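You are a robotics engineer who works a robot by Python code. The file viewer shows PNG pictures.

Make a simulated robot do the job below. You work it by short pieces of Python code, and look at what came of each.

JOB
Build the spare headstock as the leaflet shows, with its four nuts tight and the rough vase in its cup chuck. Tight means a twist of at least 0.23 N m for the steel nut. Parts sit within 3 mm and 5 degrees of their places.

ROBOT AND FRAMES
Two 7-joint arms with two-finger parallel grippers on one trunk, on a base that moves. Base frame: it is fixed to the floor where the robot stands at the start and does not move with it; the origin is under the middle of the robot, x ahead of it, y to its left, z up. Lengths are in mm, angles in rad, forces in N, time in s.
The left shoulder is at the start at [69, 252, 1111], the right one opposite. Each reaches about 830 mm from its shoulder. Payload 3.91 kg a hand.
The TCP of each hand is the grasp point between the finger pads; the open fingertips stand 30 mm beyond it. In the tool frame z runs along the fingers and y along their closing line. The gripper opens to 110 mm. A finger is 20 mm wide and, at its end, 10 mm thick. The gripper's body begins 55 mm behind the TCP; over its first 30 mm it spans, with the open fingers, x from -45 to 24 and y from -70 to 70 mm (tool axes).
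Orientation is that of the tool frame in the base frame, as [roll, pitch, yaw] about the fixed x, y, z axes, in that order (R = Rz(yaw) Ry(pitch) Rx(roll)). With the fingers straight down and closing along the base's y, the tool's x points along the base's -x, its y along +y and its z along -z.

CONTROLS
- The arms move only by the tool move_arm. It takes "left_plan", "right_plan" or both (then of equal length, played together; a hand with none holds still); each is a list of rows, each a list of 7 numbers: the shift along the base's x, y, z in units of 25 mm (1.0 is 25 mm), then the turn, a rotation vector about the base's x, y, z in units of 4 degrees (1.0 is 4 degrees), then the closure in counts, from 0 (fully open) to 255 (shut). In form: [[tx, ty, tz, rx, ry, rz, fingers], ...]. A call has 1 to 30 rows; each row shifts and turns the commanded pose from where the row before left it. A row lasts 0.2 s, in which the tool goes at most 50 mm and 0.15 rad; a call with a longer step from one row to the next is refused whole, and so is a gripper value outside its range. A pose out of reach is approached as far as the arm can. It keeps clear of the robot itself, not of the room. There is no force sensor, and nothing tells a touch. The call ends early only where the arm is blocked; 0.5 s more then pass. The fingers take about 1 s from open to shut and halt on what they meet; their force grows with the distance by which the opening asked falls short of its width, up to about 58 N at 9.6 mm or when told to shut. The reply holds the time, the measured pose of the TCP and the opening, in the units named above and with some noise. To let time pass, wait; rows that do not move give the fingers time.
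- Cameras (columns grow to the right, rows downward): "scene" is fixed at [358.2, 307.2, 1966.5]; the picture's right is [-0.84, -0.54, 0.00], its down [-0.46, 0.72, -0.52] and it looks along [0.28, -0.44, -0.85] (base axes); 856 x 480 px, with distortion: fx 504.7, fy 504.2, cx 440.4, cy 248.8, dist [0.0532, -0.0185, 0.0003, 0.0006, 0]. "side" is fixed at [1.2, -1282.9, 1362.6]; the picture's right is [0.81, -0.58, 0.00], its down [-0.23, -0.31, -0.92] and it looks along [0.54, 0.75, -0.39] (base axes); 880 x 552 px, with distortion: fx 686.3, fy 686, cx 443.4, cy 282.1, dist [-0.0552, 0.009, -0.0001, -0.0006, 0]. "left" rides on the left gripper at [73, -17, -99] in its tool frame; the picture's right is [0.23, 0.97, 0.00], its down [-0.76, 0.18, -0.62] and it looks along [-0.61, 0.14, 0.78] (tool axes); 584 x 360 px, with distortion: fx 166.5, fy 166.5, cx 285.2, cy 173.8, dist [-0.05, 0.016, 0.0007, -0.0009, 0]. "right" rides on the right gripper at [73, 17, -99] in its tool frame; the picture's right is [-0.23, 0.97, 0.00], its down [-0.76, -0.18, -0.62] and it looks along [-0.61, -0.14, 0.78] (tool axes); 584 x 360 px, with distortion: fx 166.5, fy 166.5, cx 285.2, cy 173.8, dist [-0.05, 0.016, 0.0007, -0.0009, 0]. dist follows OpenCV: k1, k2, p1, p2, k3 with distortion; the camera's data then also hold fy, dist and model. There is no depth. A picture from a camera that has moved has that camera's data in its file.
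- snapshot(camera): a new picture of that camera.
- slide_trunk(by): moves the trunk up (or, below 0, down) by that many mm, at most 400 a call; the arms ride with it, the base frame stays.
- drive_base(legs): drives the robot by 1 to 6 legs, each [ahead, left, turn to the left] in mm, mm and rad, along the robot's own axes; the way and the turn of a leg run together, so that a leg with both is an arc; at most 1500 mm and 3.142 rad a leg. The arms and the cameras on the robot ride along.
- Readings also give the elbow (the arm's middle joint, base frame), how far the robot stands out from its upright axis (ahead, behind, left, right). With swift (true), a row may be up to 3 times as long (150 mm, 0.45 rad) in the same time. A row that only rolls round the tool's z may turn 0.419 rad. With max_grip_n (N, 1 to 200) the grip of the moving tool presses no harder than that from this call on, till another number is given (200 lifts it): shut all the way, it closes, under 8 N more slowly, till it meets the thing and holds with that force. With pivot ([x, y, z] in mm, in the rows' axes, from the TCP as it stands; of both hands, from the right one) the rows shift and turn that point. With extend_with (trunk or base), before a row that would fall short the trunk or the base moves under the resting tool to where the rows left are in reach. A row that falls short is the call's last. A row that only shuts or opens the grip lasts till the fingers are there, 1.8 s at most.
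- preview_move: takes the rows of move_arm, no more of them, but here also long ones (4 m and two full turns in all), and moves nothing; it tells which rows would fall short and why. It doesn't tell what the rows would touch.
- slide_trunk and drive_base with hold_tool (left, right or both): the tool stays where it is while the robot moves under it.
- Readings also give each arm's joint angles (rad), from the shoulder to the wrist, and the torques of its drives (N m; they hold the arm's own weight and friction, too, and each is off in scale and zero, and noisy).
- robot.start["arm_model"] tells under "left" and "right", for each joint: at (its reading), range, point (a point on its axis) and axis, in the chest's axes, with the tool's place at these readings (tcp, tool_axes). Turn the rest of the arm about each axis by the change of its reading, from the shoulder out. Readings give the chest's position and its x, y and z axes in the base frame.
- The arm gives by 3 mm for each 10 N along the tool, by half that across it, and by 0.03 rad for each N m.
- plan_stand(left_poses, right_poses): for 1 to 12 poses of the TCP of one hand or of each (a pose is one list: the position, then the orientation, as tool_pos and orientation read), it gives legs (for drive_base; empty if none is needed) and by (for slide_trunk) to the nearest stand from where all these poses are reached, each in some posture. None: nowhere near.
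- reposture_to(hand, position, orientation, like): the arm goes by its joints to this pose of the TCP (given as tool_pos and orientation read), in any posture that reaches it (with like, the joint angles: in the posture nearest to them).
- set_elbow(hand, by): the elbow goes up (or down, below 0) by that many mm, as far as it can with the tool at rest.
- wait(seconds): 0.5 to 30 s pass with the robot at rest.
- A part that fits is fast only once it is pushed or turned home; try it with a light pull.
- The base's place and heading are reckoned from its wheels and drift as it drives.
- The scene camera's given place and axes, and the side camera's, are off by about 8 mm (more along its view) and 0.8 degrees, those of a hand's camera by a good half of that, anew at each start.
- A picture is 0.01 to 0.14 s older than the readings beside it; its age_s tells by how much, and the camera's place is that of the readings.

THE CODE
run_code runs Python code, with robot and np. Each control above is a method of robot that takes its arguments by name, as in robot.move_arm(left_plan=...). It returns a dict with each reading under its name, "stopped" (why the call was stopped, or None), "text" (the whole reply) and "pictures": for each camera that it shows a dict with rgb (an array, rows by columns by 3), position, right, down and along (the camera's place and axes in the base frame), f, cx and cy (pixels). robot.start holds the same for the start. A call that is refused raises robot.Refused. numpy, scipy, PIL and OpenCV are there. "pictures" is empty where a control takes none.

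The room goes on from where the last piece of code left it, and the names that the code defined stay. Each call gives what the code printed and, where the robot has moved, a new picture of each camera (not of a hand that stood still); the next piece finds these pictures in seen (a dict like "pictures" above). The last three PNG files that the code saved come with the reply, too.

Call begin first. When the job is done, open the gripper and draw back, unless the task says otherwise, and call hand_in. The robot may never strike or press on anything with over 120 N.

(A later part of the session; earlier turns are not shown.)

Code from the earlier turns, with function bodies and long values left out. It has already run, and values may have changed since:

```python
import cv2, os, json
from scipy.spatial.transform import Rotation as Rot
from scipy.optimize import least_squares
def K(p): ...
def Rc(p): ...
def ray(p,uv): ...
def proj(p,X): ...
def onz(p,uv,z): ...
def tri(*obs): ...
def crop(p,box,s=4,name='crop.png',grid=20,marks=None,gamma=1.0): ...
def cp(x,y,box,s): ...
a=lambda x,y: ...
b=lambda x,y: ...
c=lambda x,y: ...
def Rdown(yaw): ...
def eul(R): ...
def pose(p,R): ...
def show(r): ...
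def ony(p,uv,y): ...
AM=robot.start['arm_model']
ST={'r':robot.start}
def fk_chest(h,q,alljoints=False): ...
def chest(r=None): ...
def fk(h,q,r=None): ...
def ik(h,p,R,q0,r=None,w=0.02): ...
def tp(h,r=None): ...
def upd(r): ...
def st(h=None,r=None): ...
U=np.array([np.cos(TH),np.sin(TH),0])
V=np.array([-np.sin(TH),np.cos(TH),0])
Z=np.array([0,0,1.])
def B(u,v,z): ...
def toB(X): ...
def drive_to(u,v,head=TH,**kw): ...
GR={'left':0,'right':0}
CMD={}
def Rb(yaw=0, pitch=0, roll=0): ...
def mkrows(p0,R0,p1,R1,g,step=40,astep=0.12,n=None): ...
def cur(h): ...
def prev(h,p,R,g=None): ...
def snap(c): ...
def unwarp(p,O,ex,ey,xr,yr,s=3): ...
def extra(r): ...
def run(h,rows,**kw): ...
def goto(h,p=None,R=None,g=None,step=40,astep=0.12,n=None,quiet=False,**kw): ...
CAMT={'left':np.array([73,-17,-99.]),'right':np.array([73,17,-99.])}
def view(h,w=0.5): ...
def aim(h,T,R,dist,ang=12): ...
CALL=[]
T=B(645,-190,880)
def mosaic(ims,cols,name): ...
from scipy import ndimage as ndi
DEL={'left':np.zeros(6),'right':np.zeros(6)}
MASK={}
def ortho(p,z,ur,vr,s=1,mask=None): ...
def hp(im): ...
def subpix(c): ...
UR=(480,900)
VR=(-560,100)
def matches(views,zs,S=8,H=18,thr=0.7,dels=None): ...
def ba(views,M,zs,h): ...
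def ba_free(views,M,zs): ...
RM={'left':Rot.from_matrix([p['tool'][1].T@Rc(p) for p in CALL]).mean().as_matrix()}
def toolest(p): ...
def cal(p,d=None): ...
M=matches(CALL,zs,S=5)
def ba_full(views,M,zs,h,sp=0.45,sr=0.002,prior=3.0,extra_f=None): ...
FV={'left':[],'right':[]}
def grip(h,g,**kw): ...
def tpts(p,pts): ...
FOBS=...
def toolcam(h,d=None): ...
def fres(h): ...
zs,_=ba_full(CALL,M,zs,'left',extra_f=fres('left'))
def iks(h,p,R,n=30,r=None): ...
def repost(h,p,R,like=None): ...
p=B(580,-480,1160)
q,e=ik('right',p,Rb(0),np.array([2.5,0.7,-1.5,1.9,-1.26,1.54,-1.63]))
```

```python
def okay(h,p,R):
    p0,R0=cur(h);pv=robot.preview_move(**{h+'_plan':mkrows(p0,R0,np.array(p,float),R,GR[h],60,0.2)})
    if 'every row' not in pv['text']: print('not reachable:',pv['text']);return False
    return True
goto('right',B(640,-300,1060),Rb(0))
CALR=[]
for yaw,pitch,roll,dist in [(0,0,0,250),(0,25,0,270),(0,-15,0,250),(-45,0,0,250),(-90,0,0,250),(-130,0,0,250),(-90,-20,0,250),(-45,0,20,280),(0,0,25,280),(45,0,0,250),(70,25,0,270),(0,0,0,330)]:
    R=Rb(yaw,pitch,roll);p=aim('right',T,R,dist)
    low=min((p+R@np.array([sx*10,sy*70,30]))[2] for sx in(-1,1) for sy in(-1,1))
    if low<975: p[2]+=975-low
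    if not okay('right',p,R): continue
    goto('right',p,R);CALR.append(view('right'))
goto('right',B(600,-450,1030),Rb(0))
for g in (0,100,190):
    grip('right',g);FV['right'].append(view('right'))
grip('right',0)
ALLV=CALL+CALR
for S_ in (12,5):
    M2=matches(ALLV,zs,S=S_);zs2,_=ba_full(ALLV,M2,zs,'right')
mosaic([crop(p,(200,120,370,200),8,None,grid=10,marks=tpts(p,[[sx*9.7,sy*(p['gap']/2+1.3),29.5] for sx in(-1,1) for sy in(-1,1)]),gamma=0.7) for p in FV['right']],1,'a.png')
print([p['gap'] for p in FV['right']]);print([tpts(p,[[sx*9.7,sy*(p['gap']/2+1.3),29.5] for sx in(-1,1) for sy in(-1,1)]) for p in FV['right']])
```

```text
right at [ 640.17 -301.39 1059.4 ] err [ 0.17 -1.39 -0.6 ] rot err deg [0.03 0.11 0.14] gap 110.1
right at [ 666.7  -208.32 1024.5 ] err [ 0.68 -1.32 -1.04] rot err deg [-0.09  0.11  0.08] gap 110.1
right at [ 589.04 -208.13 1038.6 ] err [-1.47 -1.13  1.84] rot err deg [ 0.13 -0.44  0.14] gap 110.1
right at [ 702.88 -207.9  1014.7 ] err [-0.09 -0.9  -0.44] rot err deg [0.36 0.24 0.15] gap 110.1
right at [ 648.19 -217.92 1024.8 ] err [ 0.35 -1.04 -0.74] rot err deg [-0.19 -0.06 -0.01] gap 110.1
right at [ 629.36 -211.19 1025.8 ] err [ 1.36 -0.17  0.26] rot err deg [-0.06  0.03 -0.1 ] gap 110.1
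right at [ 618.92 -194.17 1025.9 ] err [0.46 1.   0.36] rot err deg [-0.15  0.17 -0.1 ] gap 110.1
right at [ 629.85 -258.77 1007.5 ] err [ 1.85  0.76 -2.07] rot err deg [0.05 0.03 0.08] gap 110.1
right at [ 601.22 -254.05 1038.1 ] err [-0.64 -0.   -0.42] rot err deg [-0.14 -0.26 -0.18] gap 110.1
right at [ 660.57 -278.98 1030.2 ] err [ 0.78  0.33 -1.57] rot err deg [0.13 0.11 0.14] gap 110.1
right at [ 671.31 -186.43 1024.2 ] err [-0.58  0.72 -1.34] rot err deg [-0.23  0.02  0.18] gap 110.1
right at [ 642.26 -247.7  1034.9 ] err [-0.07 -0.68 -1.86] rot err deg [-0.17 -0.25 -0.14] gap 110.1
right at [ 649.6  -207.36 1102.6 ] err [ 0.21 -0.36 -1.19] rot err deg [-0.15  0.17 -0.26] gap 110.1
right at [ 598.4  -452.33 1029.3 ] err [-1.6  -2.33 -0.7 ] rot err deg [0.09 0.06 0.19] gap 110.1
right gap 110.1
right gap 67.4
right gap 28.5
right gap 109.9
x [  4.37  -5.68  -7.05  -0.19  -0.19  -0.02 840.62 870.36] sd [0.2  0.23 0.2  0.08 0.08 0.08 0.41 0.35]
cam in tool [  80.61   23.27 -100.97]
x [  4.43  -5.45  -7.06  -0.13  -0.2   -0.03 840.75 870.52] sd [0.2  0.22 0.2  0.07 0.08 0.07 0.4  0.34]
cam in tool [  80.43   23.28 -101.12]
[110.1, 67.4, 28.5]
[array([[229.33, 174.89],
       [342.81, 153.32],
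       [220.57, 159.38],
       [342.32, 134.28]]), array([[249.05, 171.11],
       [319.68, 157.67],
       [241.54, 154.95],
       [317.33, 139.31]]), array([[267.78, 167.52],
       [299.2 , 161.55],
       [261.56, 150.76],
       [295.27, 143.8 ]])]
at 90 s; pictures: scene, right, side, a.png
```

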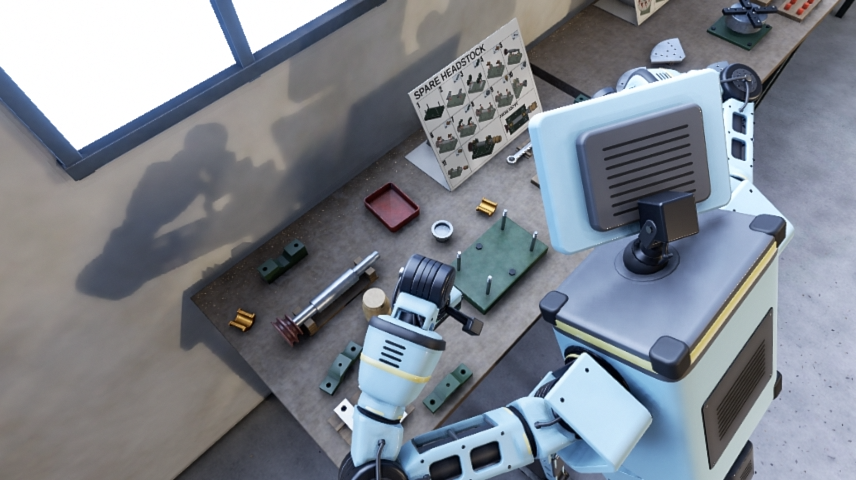

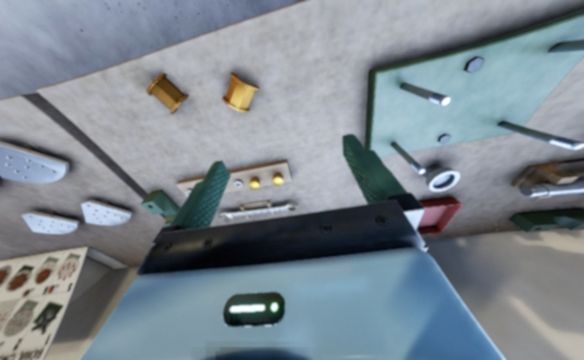

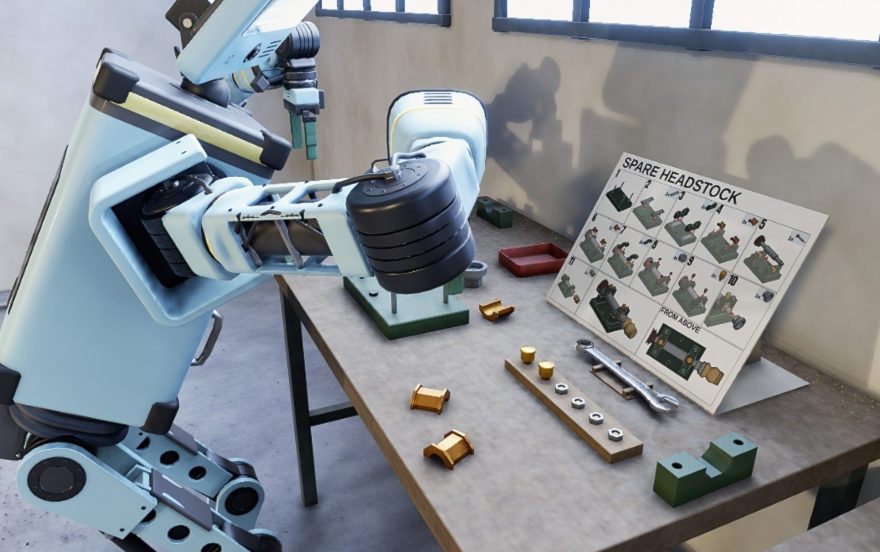

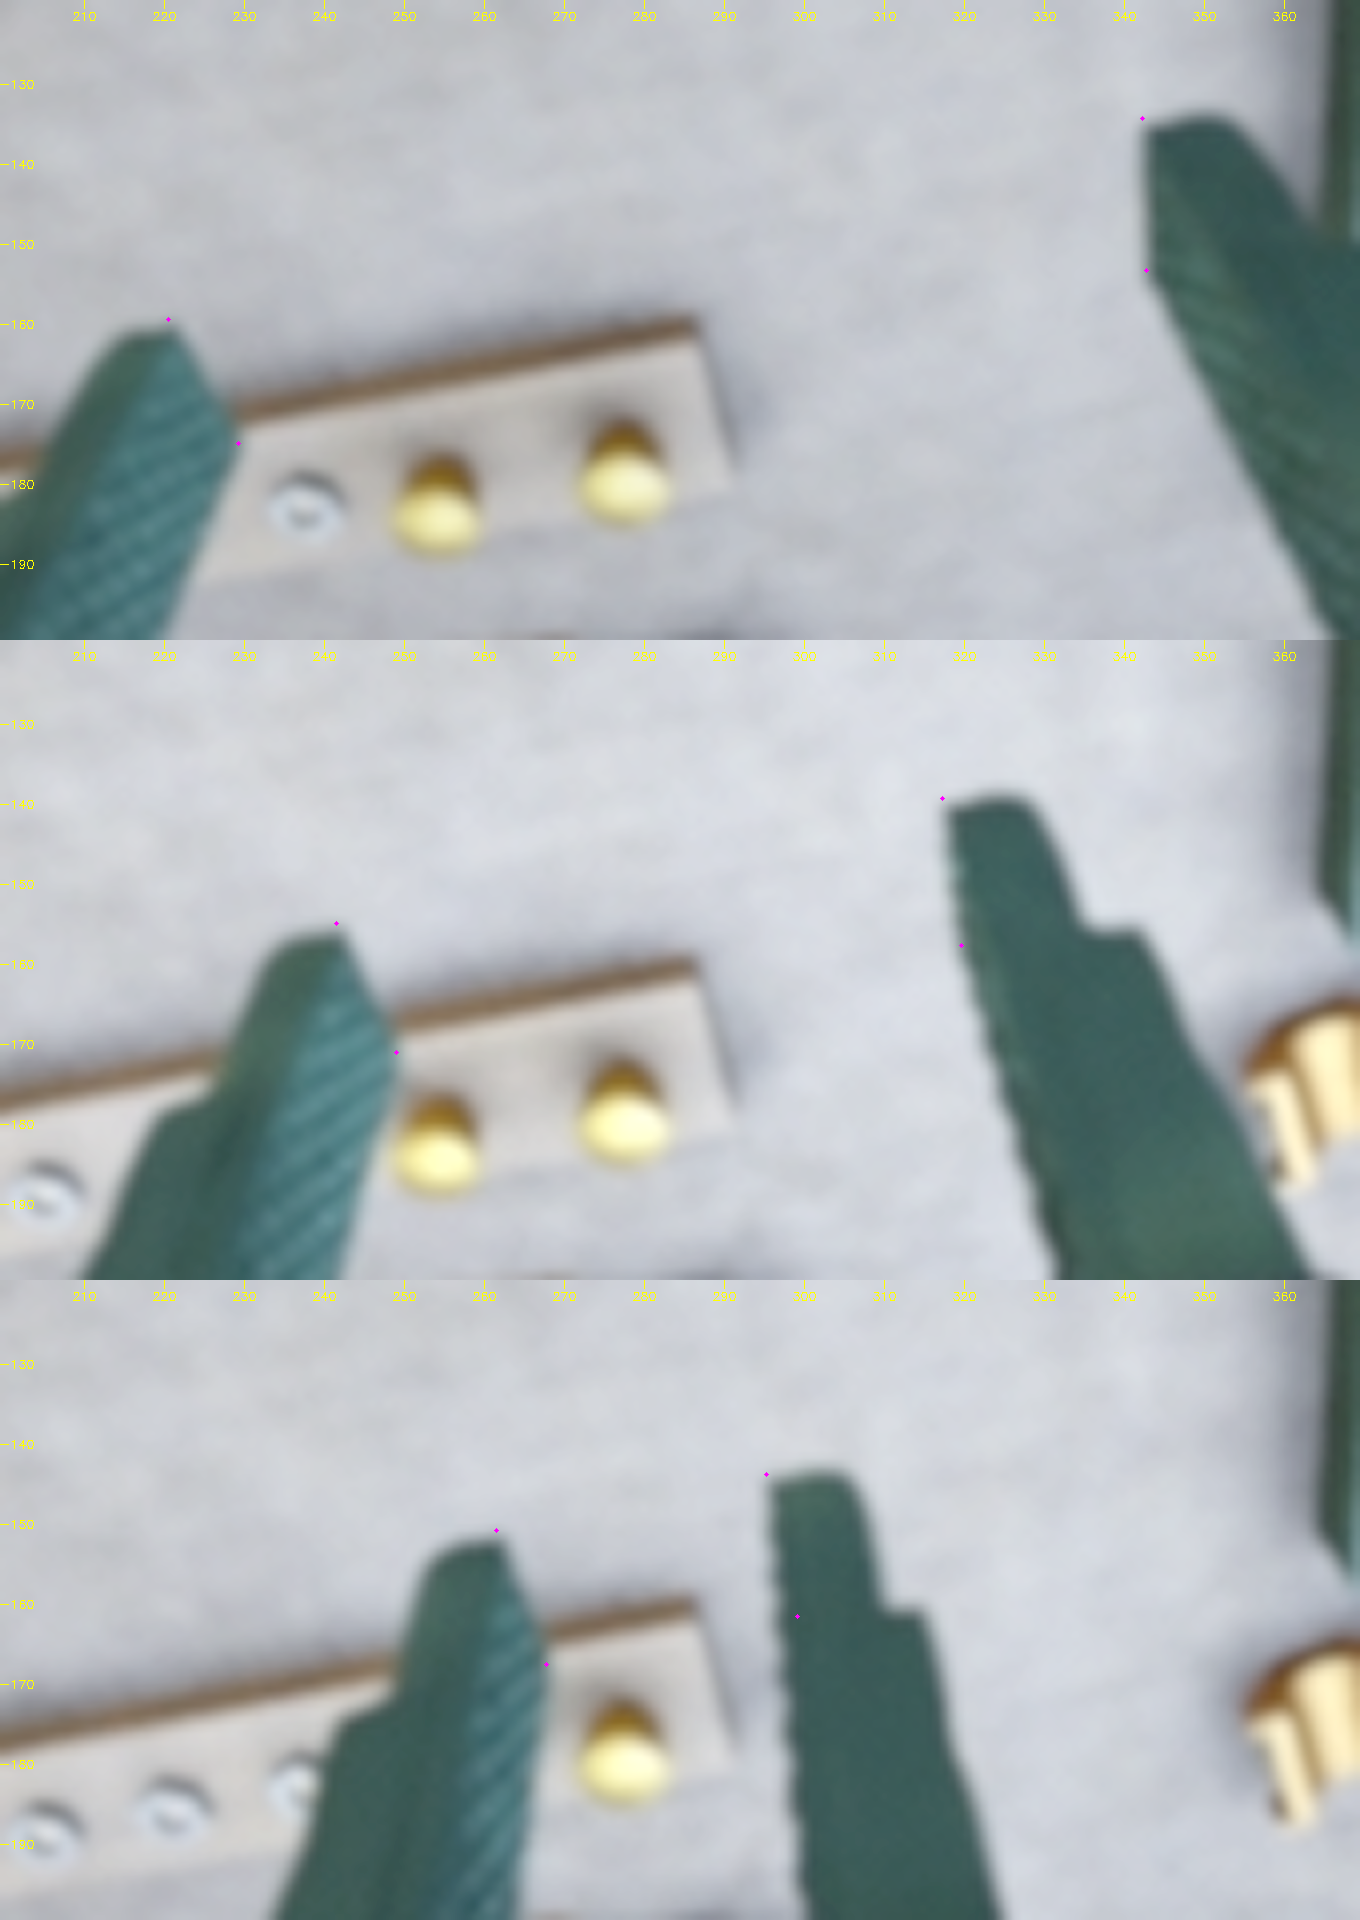

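```python
zs2,(t,Rt,o,Rs,y)=ba_full(ALLV,M2,zs2,'right',prior=6)
REF=[]
for i,p in enumerate(ALLV):
    q=dict(p);q['position']=o[i];q['right'],q['down'],q['along']=Rs[i].T;q['cam']=p['hand'];q['hand']='done';REF.append(q)
def otile(p,c,half,s=8,gamma=1,step=5,marks=None,label=True):
    # ortho tile at bench coords c=(u,v,z); up=+u, left=+v
    hu,hv=(half,half) if np.isscalar(half) else half
    im=ortho(cal(p),c[2],(c[0]-hu,c[0]+hu),(c[1]-hv,c[1]+hv),s)
    if gamma!=1: im=(255*(im/255.)**gamma).astype(np.uint8)
    im=np.ascontiguousarray(im)
    for u in np.arange(np.ceil((c[0]-hu)/step)*step,c[0]+hu,step):
        Y=int(round((c[0]+hu-u)*s));cv2.line(im,(0,Y),(5,Y),(255,255,0),1)
        if label and round(u/step)%2==0: cv2.putText(im,'%d'%u,(6,Y+4),0,0.35,(255,255,0),1)
    for v in np.arange(np.ceil((c[1]-hv)/step)*step,c[1]+hv,step):
        X=int(round((c[1]+hv-v)*s));cv2.line(im,(X,0),(X,5),(255,255,0),1)
        if label and round(v/step)%2==0: cv2.putText(im,'%d'%v,(X-12,16),0,0.35,(255,255,0),1)
    if marks is not None:
        for m in marks: cv2.circle(im,(int(round((c[1]+hv-m[1])*s)),int(round((c[0]+hu-m[0])*s))),1,(255,0,255),-1)
    return im
ST0={'NL':(597,-105),'FL':(693,-105),'NR':(598,-275),'FR':(693,-275)}
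mosaic([otile(REF[i],(*ST0[k],950),12,8) for k in ST0 for i in (0,1,2,3,4,6,8,9,11)],9,'a.png')
```

```text
x [  4.45  -5.47  -7.08  -0.13  -0.21  -0.03 840.74 870.51] sd [0.2  0.22 0.2  0.08 0.08 0.07 0.4  0.34]
cam in tool [  80.45   23.3  -101.13]
at 90 s; pictures: a.png
```

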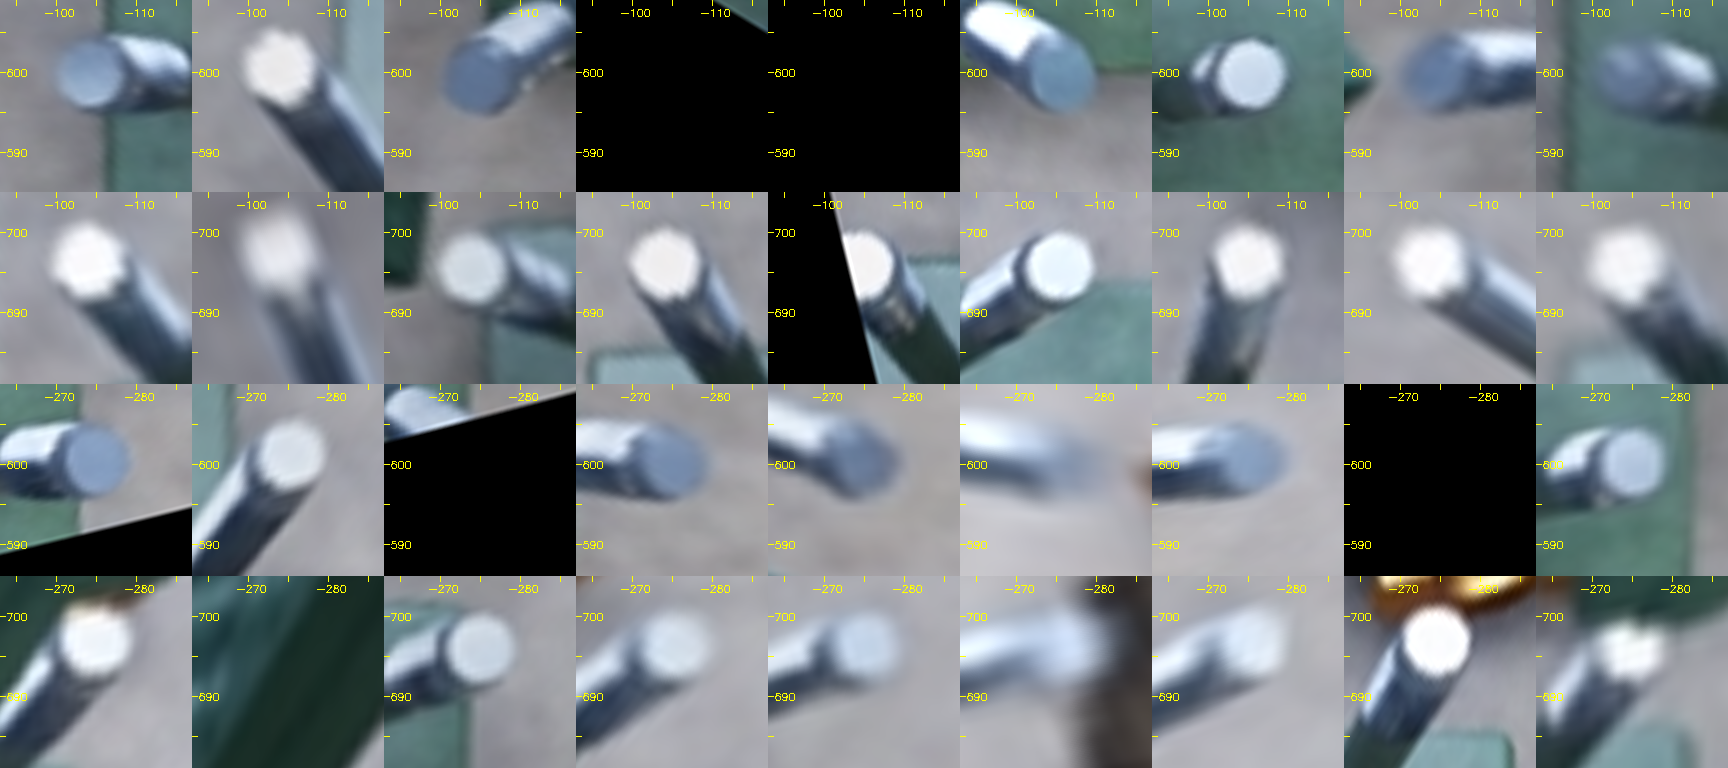

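```python
def circ(c,r,n=24,ax=(U,V)):
    a=np.linspace(0,2*np.pi,n,endpoint=False)
    return c+r*(np.cos(a)[:,None]*ax[0]+np.sin(a)[:,None]*ax[1]), -np.sin(a)[:,None]*ax[0]+np.cos(a)[:,None]*ax[1]
def seg(a,b,n=10,e=0.08):
    s=np.linspace(e,1-e,n)[:,None];d=(b-a)/np.linalg.norm(b-a);return a+s*(b-a),np.tile(d,(n,1))
def cat(*c): return np.vstack([x[0] for x in c]),np.vstack([x[1] for x in c])
def edgefit(model,x0,views,rng=(3,2,1.2,1.2),prior=None,verbose=True,masks=None,minG=4):
    # model(x,view_index)->(points,tangents)
    x0=np.array(x0,float);x=x0.copy();views=[cal(v) for v in views]
    ims=[v['rgb'].astype(np.float32) for v in views]
    for R_ in rng:
        obs=[]
        for i,v in enumerate(views):
            Pn,Tn=model(x,i);uv=proj(v,Pn);tt=proj(v,Pn+0.2*Tn)-uv;tt/=np.linalg.norm(tt,axis=1,keepdims=True)+1e-9;nn=np.c_[-tt[:,1],tt[:,0]]
            s=np.arange(-R_-0.75,R_+0.76,0.125);S=(uv[:,None]+nn[:,None]*s[None,:,None]).astype(np.float32)
            pr=sum(np.stack([ndi.map_coordinates(ims[i][...,c],[S[...,1]+k*tt[:,1,None],S[...,0]+k*tt[:,0,None]],order=1,mode='nearest') for c in range(3)],-1) for k in(-.7,0,.7))/3
            g=np.linalg.norm(ndi.gaussian_filter1d(pr,4,axis=1,order=1,mode='nearest'),axis=2)*8
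            gg=g[:,6:-6];j=(gg*np.exp(-0.25*(s[6:-6]/R_)**2)).argmax(1)
            for k in range(len(j)):
                while 0<j[k]<gg.shape[1]-1 and max(gg[k,j[k]-1],gg[k,j[k]+1])>gg[k,j[k]]: j[k]+=1 if gg[k,j[k]+1]>gg[k,j[k]-1] else -1
            G=gg[np.arange(len(j)),j];H_,W_=ims[i].shape[:2]
            ok=(j>0)&(j<gg.shape[1]-1)&(G>minG)&(uv[:,0]>3)&(uv[:,0]<W_-4)&(uv[:,1]>3)&(uv[:,1]<H_-4)
            if masks and masks[i] is not None: ok&=masks[i][np.clip(uv[:,1].astype(int),0,H_-1),np.clip(uv[:,0].astype(int),0,W_-1)]>0
            obs.append((uv+nn*s[6:-6][j][:,None],nn,ok*np.minimum(G/25,1)**0.5))
        def f(x):
            r=[((proj(v,model(x,i)[0])-obs[i][0])*obs[i][1]).sum(1)*obs[i][2] for i,v in enumerate(views)]
            r.append((x-x0)*(1e-3 if prior is None else 0.3/np.array(prior)));return np.concatenate(r)
        sol=least_squares(f,x,loss='soft_l1',f_scale=0.3);x=sol.x
    if verbose:
        nz=sol.fun[sol.fun!=0];print('fit',x,'used',sum(int((o[2]>0).sum()) for o in obs),'/',sum(len(o[2]) for o in obs),'med px %.2f'%np.median(np.abs(nz)))
    return x
STUD={}
for k,x0,ids in [('NL',(599.6,-104.8),(0,1,2,6,8,9)),('FL',(695.5,-105),(0,2,3,6,8,9)),('NR',(600,-274.3),(0,1,3,4,11)),('FR',(696,-274.6),(0,2,3,4,9))]:
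    STUD[k]=edgefit(lambda x,i:circ(B(*x[:3]),x[3]),[*x0,951.5,4.1],[REF[i] for i in ids],rng=(1.5,1,1))
goto('right',B(560,-560,1080),Rb(0))
SH=[]
for p,R in [(B(620,270,1000),Rb(0)),(B(620,290,950),Rb(0)),(B(610,280,960),Rb(-90)),(B(560,150,960),Rb(-90))]:
    if okay('left',p,R): goto('left',p,R);SH.append(view('left'))
mosaic([crop(p,(60,0,520,230),2,None) for p in SH],2,'a.png')
```

```text
fit [ 599.68 -105.06  951.54    3.95] used 129 / 144 med px 0.13
fit [ 695.26 -104.72  951.45    4.05] used 144 / 144 med px 0.12
fit [ 600.25 -274.68  951.05    3.9 ] used 111 / 120 med px 0.13
fit [ 695.64 -273.84  952.14    3.99] used 120 / 120 med px 0.13
right at [ 560.79 -561.21 1080.9 ] err [ 0.79 -1.21  0.9 ] rot err deg [0.09 0.06 0.08] gap 109.9
left at [621.75 270.81 998.1 ] err [ 1.75  0.81 -1.9 ] rot err deg [-0.44 -0.11 -0.38] gap 110.2
left at [620.18 291.49 947.7 ] err [ 0.18  1.49 -2.3 ] rot err deg [-0.44  0.   -0.38] gap 110.2
left at [610.01 279.33 957.1 ] err [ 0.01 -0.67 -2.9 ] rot err deg [-0.34  0.21 -0.45] gap 110.2
left at [561.13 151.35 956.2 ] err [ 1.13  1.35 -3.8 ] rot err deg [-0.17  0.26 -0.33] gap 110.2
at 100 s; pictures: scene, right, left, side, a.png
```

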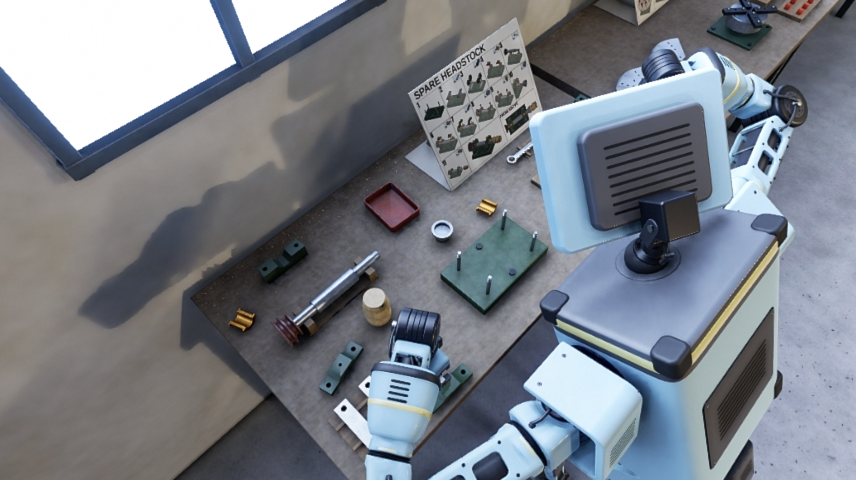

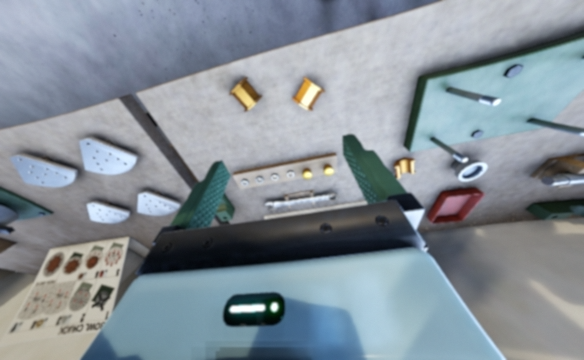

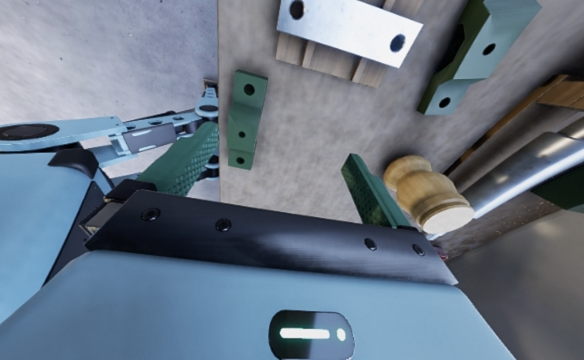

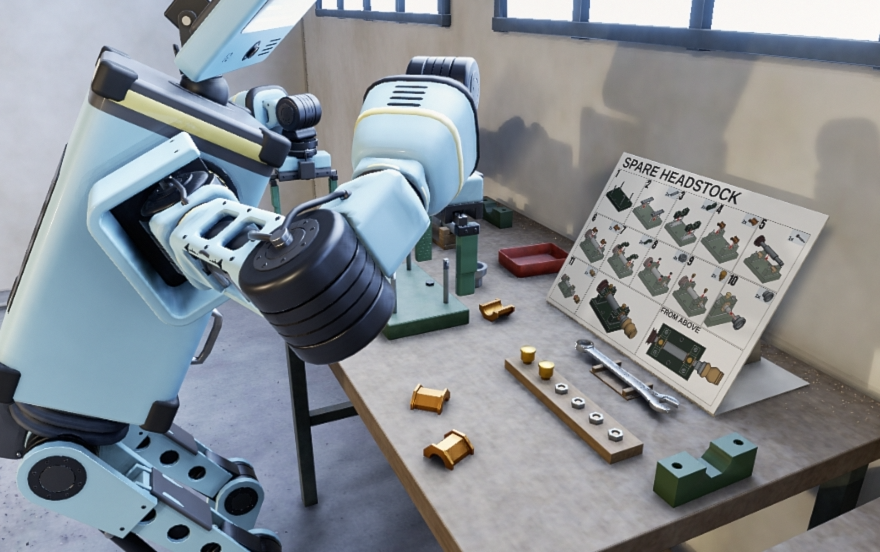

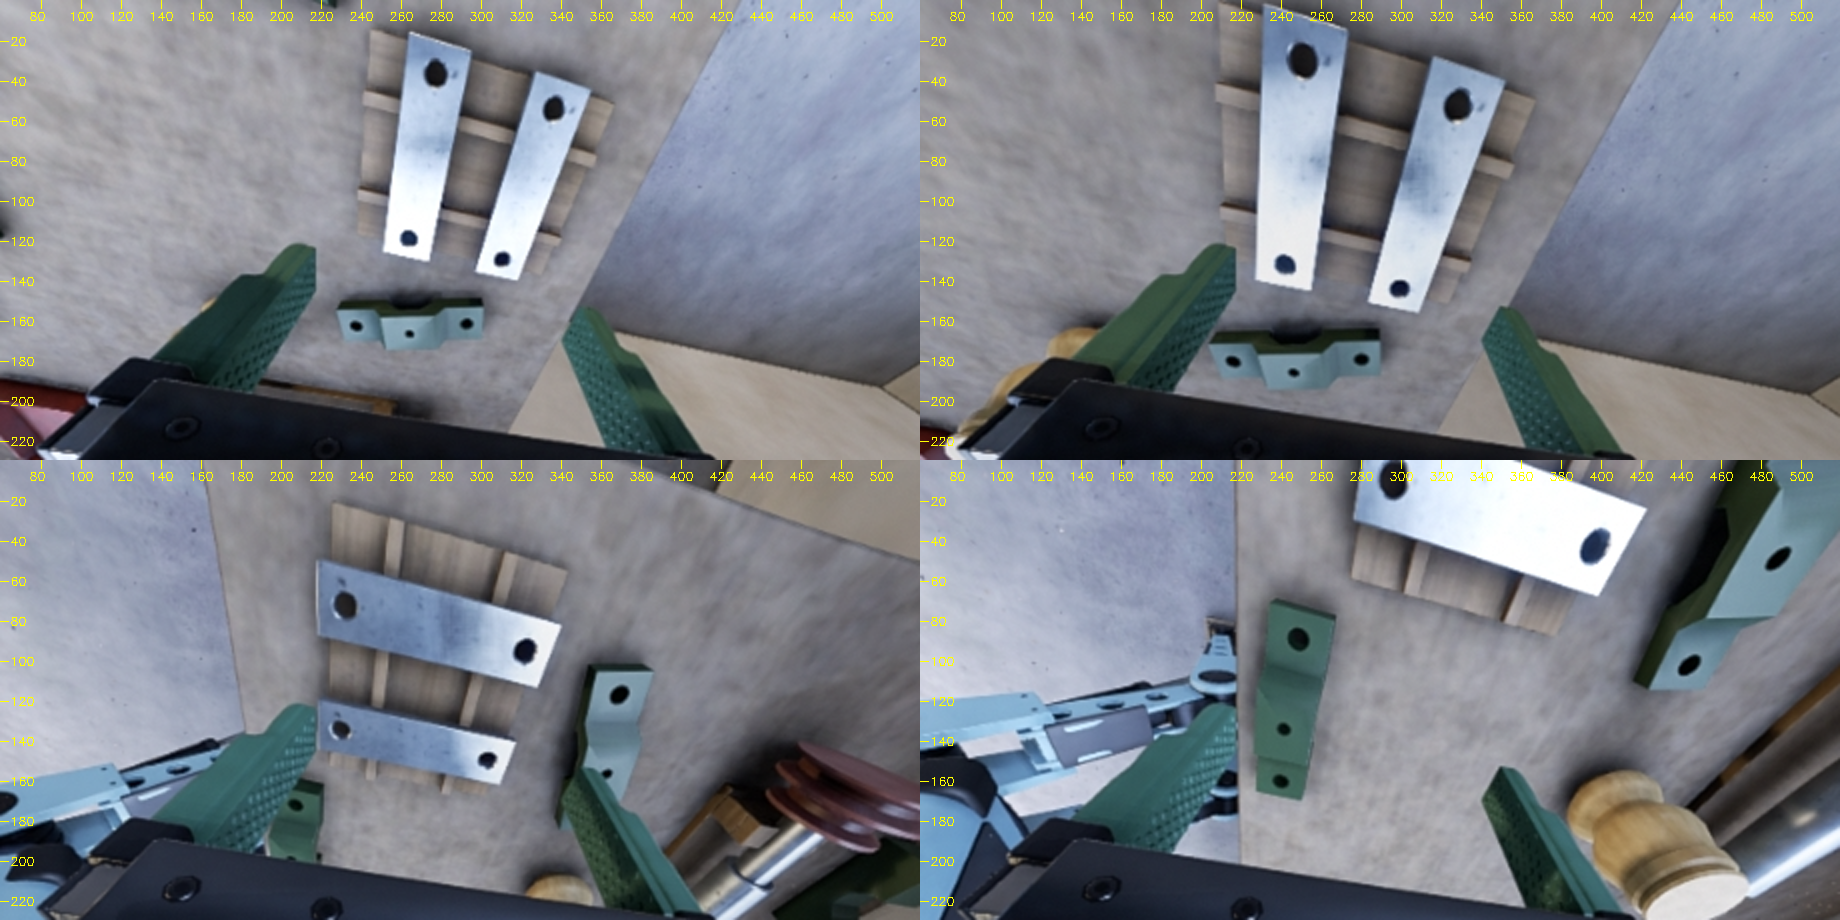

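```python
def frame(u,v,z,yaw):
    a=np.radians(yaw);ex=U*np.cos(a)+V*np.sin(a);ey=-U*np.sin(a)+V*np.cos(a);return B(u,v,z),ex,ey
def poly(c,ex,ey,pts,n=8,closed=True):
    Q=[c+ex*p[0]+ey*p[1]+(np.cross(ex,ey)*p[2] if len(p)>2 else 0) for p in pts]
    return cat(*[seg(Q[i],Q[(i+1)%len(Q)],n) for i in range(len(Q) if closed else len(Q)-1)])
def barmodel(c,ex,ey,L,Wd,hs,hr):
    return cat(poly(c,ex,ey,[(L/2,Wd/2),(L/2,-Wd/2),(-L/2,-Wd/2),(-L/2,Wd/2)],10),circ(c+ex*hs/2,hr,20,(ex,ey)),circ(c-ex*hs/2,hr,20,(ex,ey)))
shim=lambda x,i:barmodel(*frame(*x[:4]),*x[4:8])
def overlay(p,pts,s=4,pad=15,gamma=0.8,box=None):
    uv=proj(cal(p),pts);lo=uv.min(0)-pad;hi=uv.max(0)+pad
    box=box or (max(lo[0],0),max(lo[1],0),hi[0],hi[1])
    return crop(p,box,s,None,grid=10,marks=uv,gamma=gamma)
mosaic([otile(p,(597,280,858),(80,80),4,step=10) for p in SH[:3]],3,'a.png')
SHM=[edgefit(shim,[596,v,858,0,126,34,96,6],SH[:3],rng=(5,3,2,1.2)) for v in(245,314)]
mosaic([overlay(p,np.vstack([shim(x,0)[0] for x in SHM]),4) for p in SH[:3]],3,'b.png')
```

```text
fit [595.67 244.96 859.88   0.04 123.74  33.64  95.31   5.94] used 239 / 240 med px 0.18
fit [595.47 314.66 859.85   0.19 123.38  33.59  95.5    6.  ] used 240 / 240 med px 0.18
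at 100 s; pictures: a.png, b.png
```

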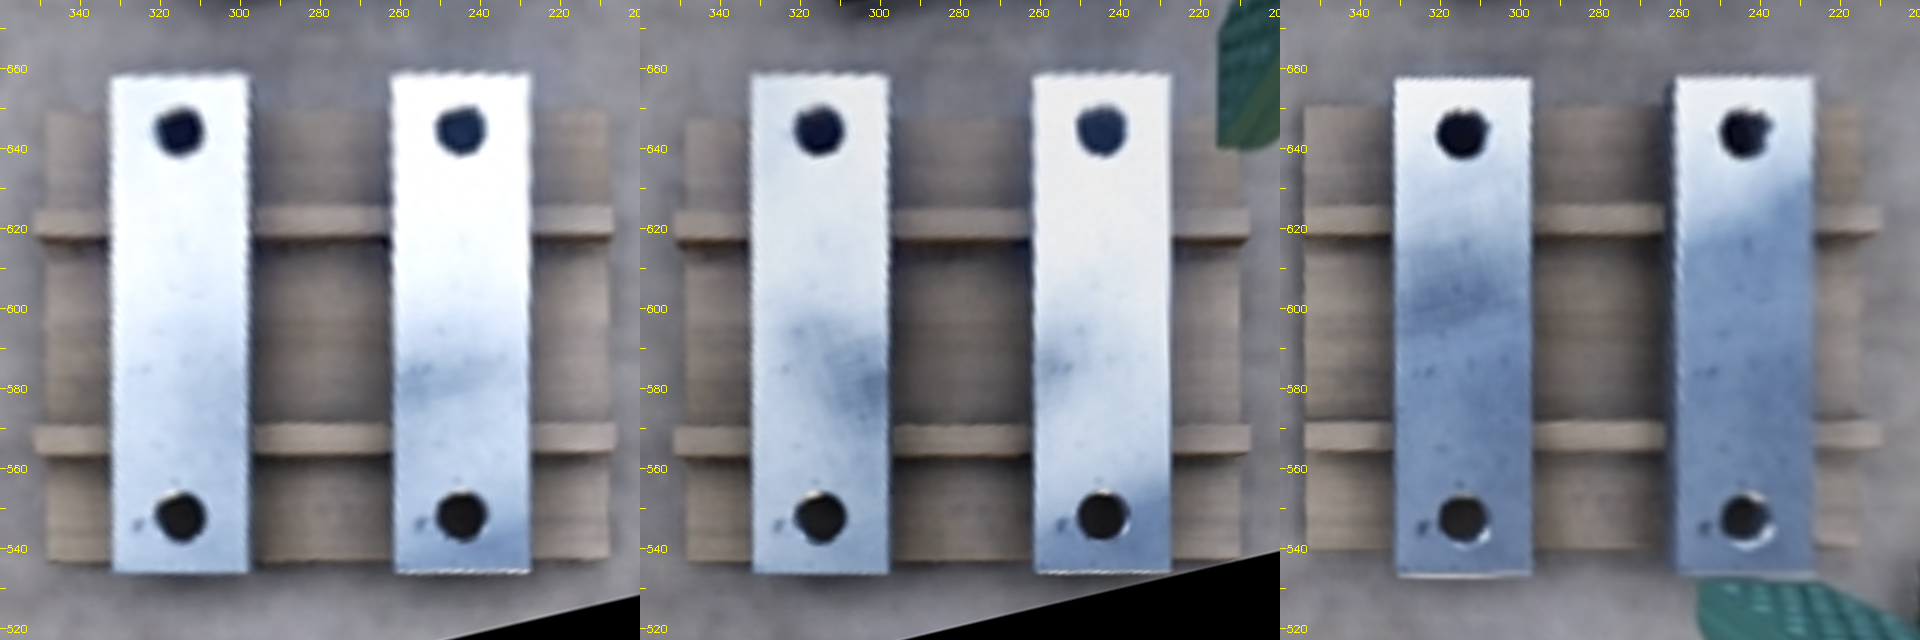

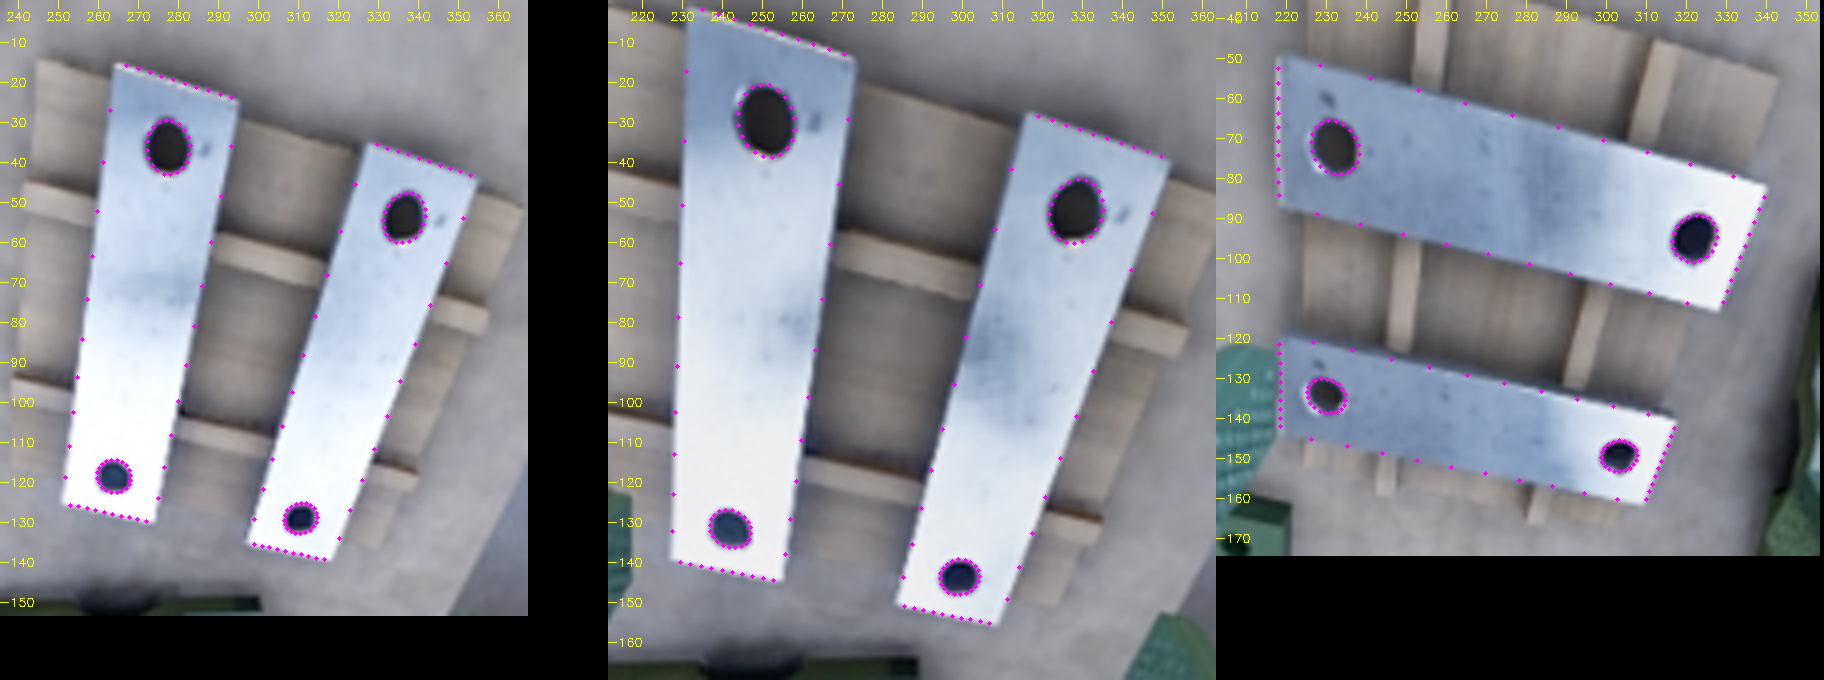

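```python
ZT,ZP=zs2
def surfmask(im,g,li):
    f=ndi.gaussian_filter(im.astype(float),(1,1,0))
    return ((f[...,1]-f[...,0]>12) if li==1 else (np.abs(f[...,1]-f[...,0])<14)&(np.abs(f[...,2]-f[...,0])<25))&(np.abs(g)<0.13)
MAP=[]
for li,z in enumerate((ZT,ZP)):
    acc=0;ws=0
    us=np.arange(UR[1],UR[0],-1.);vs=np.arange(VR[1],VR[0],-1.);X=us[:,None,None]*U+vs[None,:,None]*V+Z*z
    for q in REF:
        im,mk=ortho(q,z,UR,VR,1,MASK[q['cam']]);g=hp(im);ok=ndi.minimum_filter(((mk>0)&surfmask(im,g,li)).astype(np.uint8),13)
        w=ndi.gaussian_filter(ok.astype(float),2)*ok*(250/np.linalg.norm(X-q['position'],axis=2))**4*(1 if q['cam']=='left' else 0.4);acc=acc+w*g;ws=ws+w
    MAP.append(((acc/(ws+1e-6)).astype(np.float32),ws>0.1))
mosaic([np.repeat(np.clip(128+m*2500,0,255).astype(np.uint8)[...,None]*k[...,None],3,2) for m,k in MAP],2,'a.png')
OFF={'R':np.eye(3),'t':np.zeros(3)}
def tp(h,r=None):
    r=r or ST['r'];return OFF['R']@np.array(r[h+'_tool_pos'],float)+OFF['t'],OFF['R']@Rot.from_euler('xyz',r[h+'_orientation']).as_matrix()
def chest(r=None):
    r=r or ST['r']; A=np.array(r['chest axes']).T;u,s,vt=np.linalg.svd(A)
    return OFF['R']@np.array(r['chest position'])+OFF['t'],OFF['R']@u@vt
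def mkrows(p0,R0,p1,R1,g,step=40,astep=0.12,n=None):
    d=OFF['R'].T@(p1-p0);w=OFF['R'].T@Rot.from_matrix(R1@R0.T).as_rotvec()
    n=n or max(1,int(np.ceil(max(np.linalg.norm(d)/step,np.linalg.norm(w)/astep))))
    return [[*(d/n/25).tolist(),*(np.degrees(w)/n/4).tolist(),float(g)] for i in range(n)]
def view(h,w=0.5,n=1):
    r=upd(robot.wait(seconds=w)) if w else ST['r'];p=snap(h)
    if n>1: p['rgb']=np.round(np.mean([p['rgb']]+[snap(h)['rgb'] for i in range(n-1)],0)).astype(np.uint8)
    p['position']=OFF['R']@p['position']+OFF['t']
    for k in('right','down','along'): p[k]=OFF['R']@p[k]
    p['tool']=tp(h);p['hand']=h;p['cam']=h;p['gap']=r[h+'_finger_gap'];p['q']=np.array(r[h+'_joint angles']);p['cmd']=cur(h);return p
def moved(q,y):
    t,R=q['tool'];Rr=Rot.from_rotvec(y[3:]).as_matrix();o=dict(q)
    o['position']=t+Rr@(q['position']-t)+y[:3]
    for k in('right','down','along'): o[k]=Rr@q[k]
    o['tool']=(t+y[:3],Rr@R);return o
def locate(p,S=(4,),sp=0.6,sr=0.002,H=14,thr=0.6,verbose=True):
    q0=cal(p);q=q0;y=np.zeros(6);h=p['cam']
    for S_ in S:
        Xs=[];uvs=[]
        for li,z in enumerate((ZT,ZP)):
            im,mk=ortho(q,z,UR,VR,1,MASK[h]);g=hp(im);ok=ndi.minimum_filter(((mk>0)&surfmask(im,g,li)).astype(np.uint8),2*H+5)
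            okm=ndi.minimum_filter(MAP[li][1].astype(np.uint8),2*H+1);st_=10 if li else 16
            for yy in range(H+S_,g.shape[0]-H-S_,st_):
                for xx in range(H+S_,g.shape[1]-H-S_,st_):
                    if not(ok[yy,xx] and okm[yy,xx]): continue
                    X=B(UR[1]-yy,VR[1]-xx,z)
                    if np.linalg.norm(X-q['position'])>400: continue
                    s=subpix(cv2.matchTemplate(MAP[li][0][yy-H-S_:yy+H+S_+1,xx-H-S_:xx+H+S_+1],g[yy-H:yy+H+1,xx-H:xx+H+1],cv2.TM_CCOEFF_NORMED))
                    if s and s[2]>thr: uvs.append(proj(q,X));Xs.append(B(UR[1]-(yy+s[1]-S_),VR[1]-(xx+s[0]-S_),z))
        if len(Xs)<8: print('locate: few matches',len(Xs));return q0
        Xs=np.array(Xs);uvs=np.array(uvs)
        def f(y):
            e=(proj(moved(q0,y*[1,1,1,.01,.01,.01]),Xs)-uvs).ravel()/0.4;e=np.sign(e)*np.sqrt(np.log1p(e*e))
            return np.r_[e,y[:3]/sp,y[3:]*.01/sr]
        s=least_squares(f,y);y=s.x;q=moved(q0,y*[1,1,1,.01,.01,.01])
    if verbose: print('locate n',len(Xs),'med px %.2f'%np.median(np.abs(proj(q,Xs)-uvs)),'shift',toB(y[:3]),'rot',toB(np.degrees(y[3:]*.01)),'-> tool',toB(q['tool'][0]))
    return q
for p in (CALL[0],CALL[4],CALR[1]): p['cam']=p['hand'];locate(p)
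print([toB(t[i]) for i in (0,4,13)])
p,R=B(560,190,930),Rb(-20,0,40)
if okay('left',p,R): goto('left',B(560,190,980),Rb(-20,0,20));goto('left',p+Z*20,R);SH.append(view('left'))
crop(SH[-1],(200,0,500,200),5,'b.png')
```

```text
locate n 333 med px 0.09 shift [0.04 0.03 0.12] rot [-0.07  0.03  0.04] -> tool [ 666.86 -172.3  1023.65]
locate n 231 med px 0.08 shift [-0.03  0.03  0.35] rot [0.04 0.09 0.  ] -> tool [ 662.57 -211.42 1023.99]
locate n 216 med px 0.11 shift [ 0.67  0.27 -0.89] rot [-0.01 -0.1   0.01] -> tool [ 590.18 -207.39 1036.58]
[array([ 666.92, -172.38, 1023.65]), array([ 662.48, -211.37, 1023.86]), array([ 590.12, -207.55, 1036.6 ])]
not reachable: left hand would fall short: row 2, 3, 4, 5, 6, 7 (row 2: joint 4 at its end (1 is at the shoulder); short by 3.0 mm and 0.087 rad; the last pose is in reach with the trunk moved by 50.0 mm; with extend_with the robot looks for a place from which the rows are in reach)
at 100 s; pictures: scene, side, a.png, b.png
```

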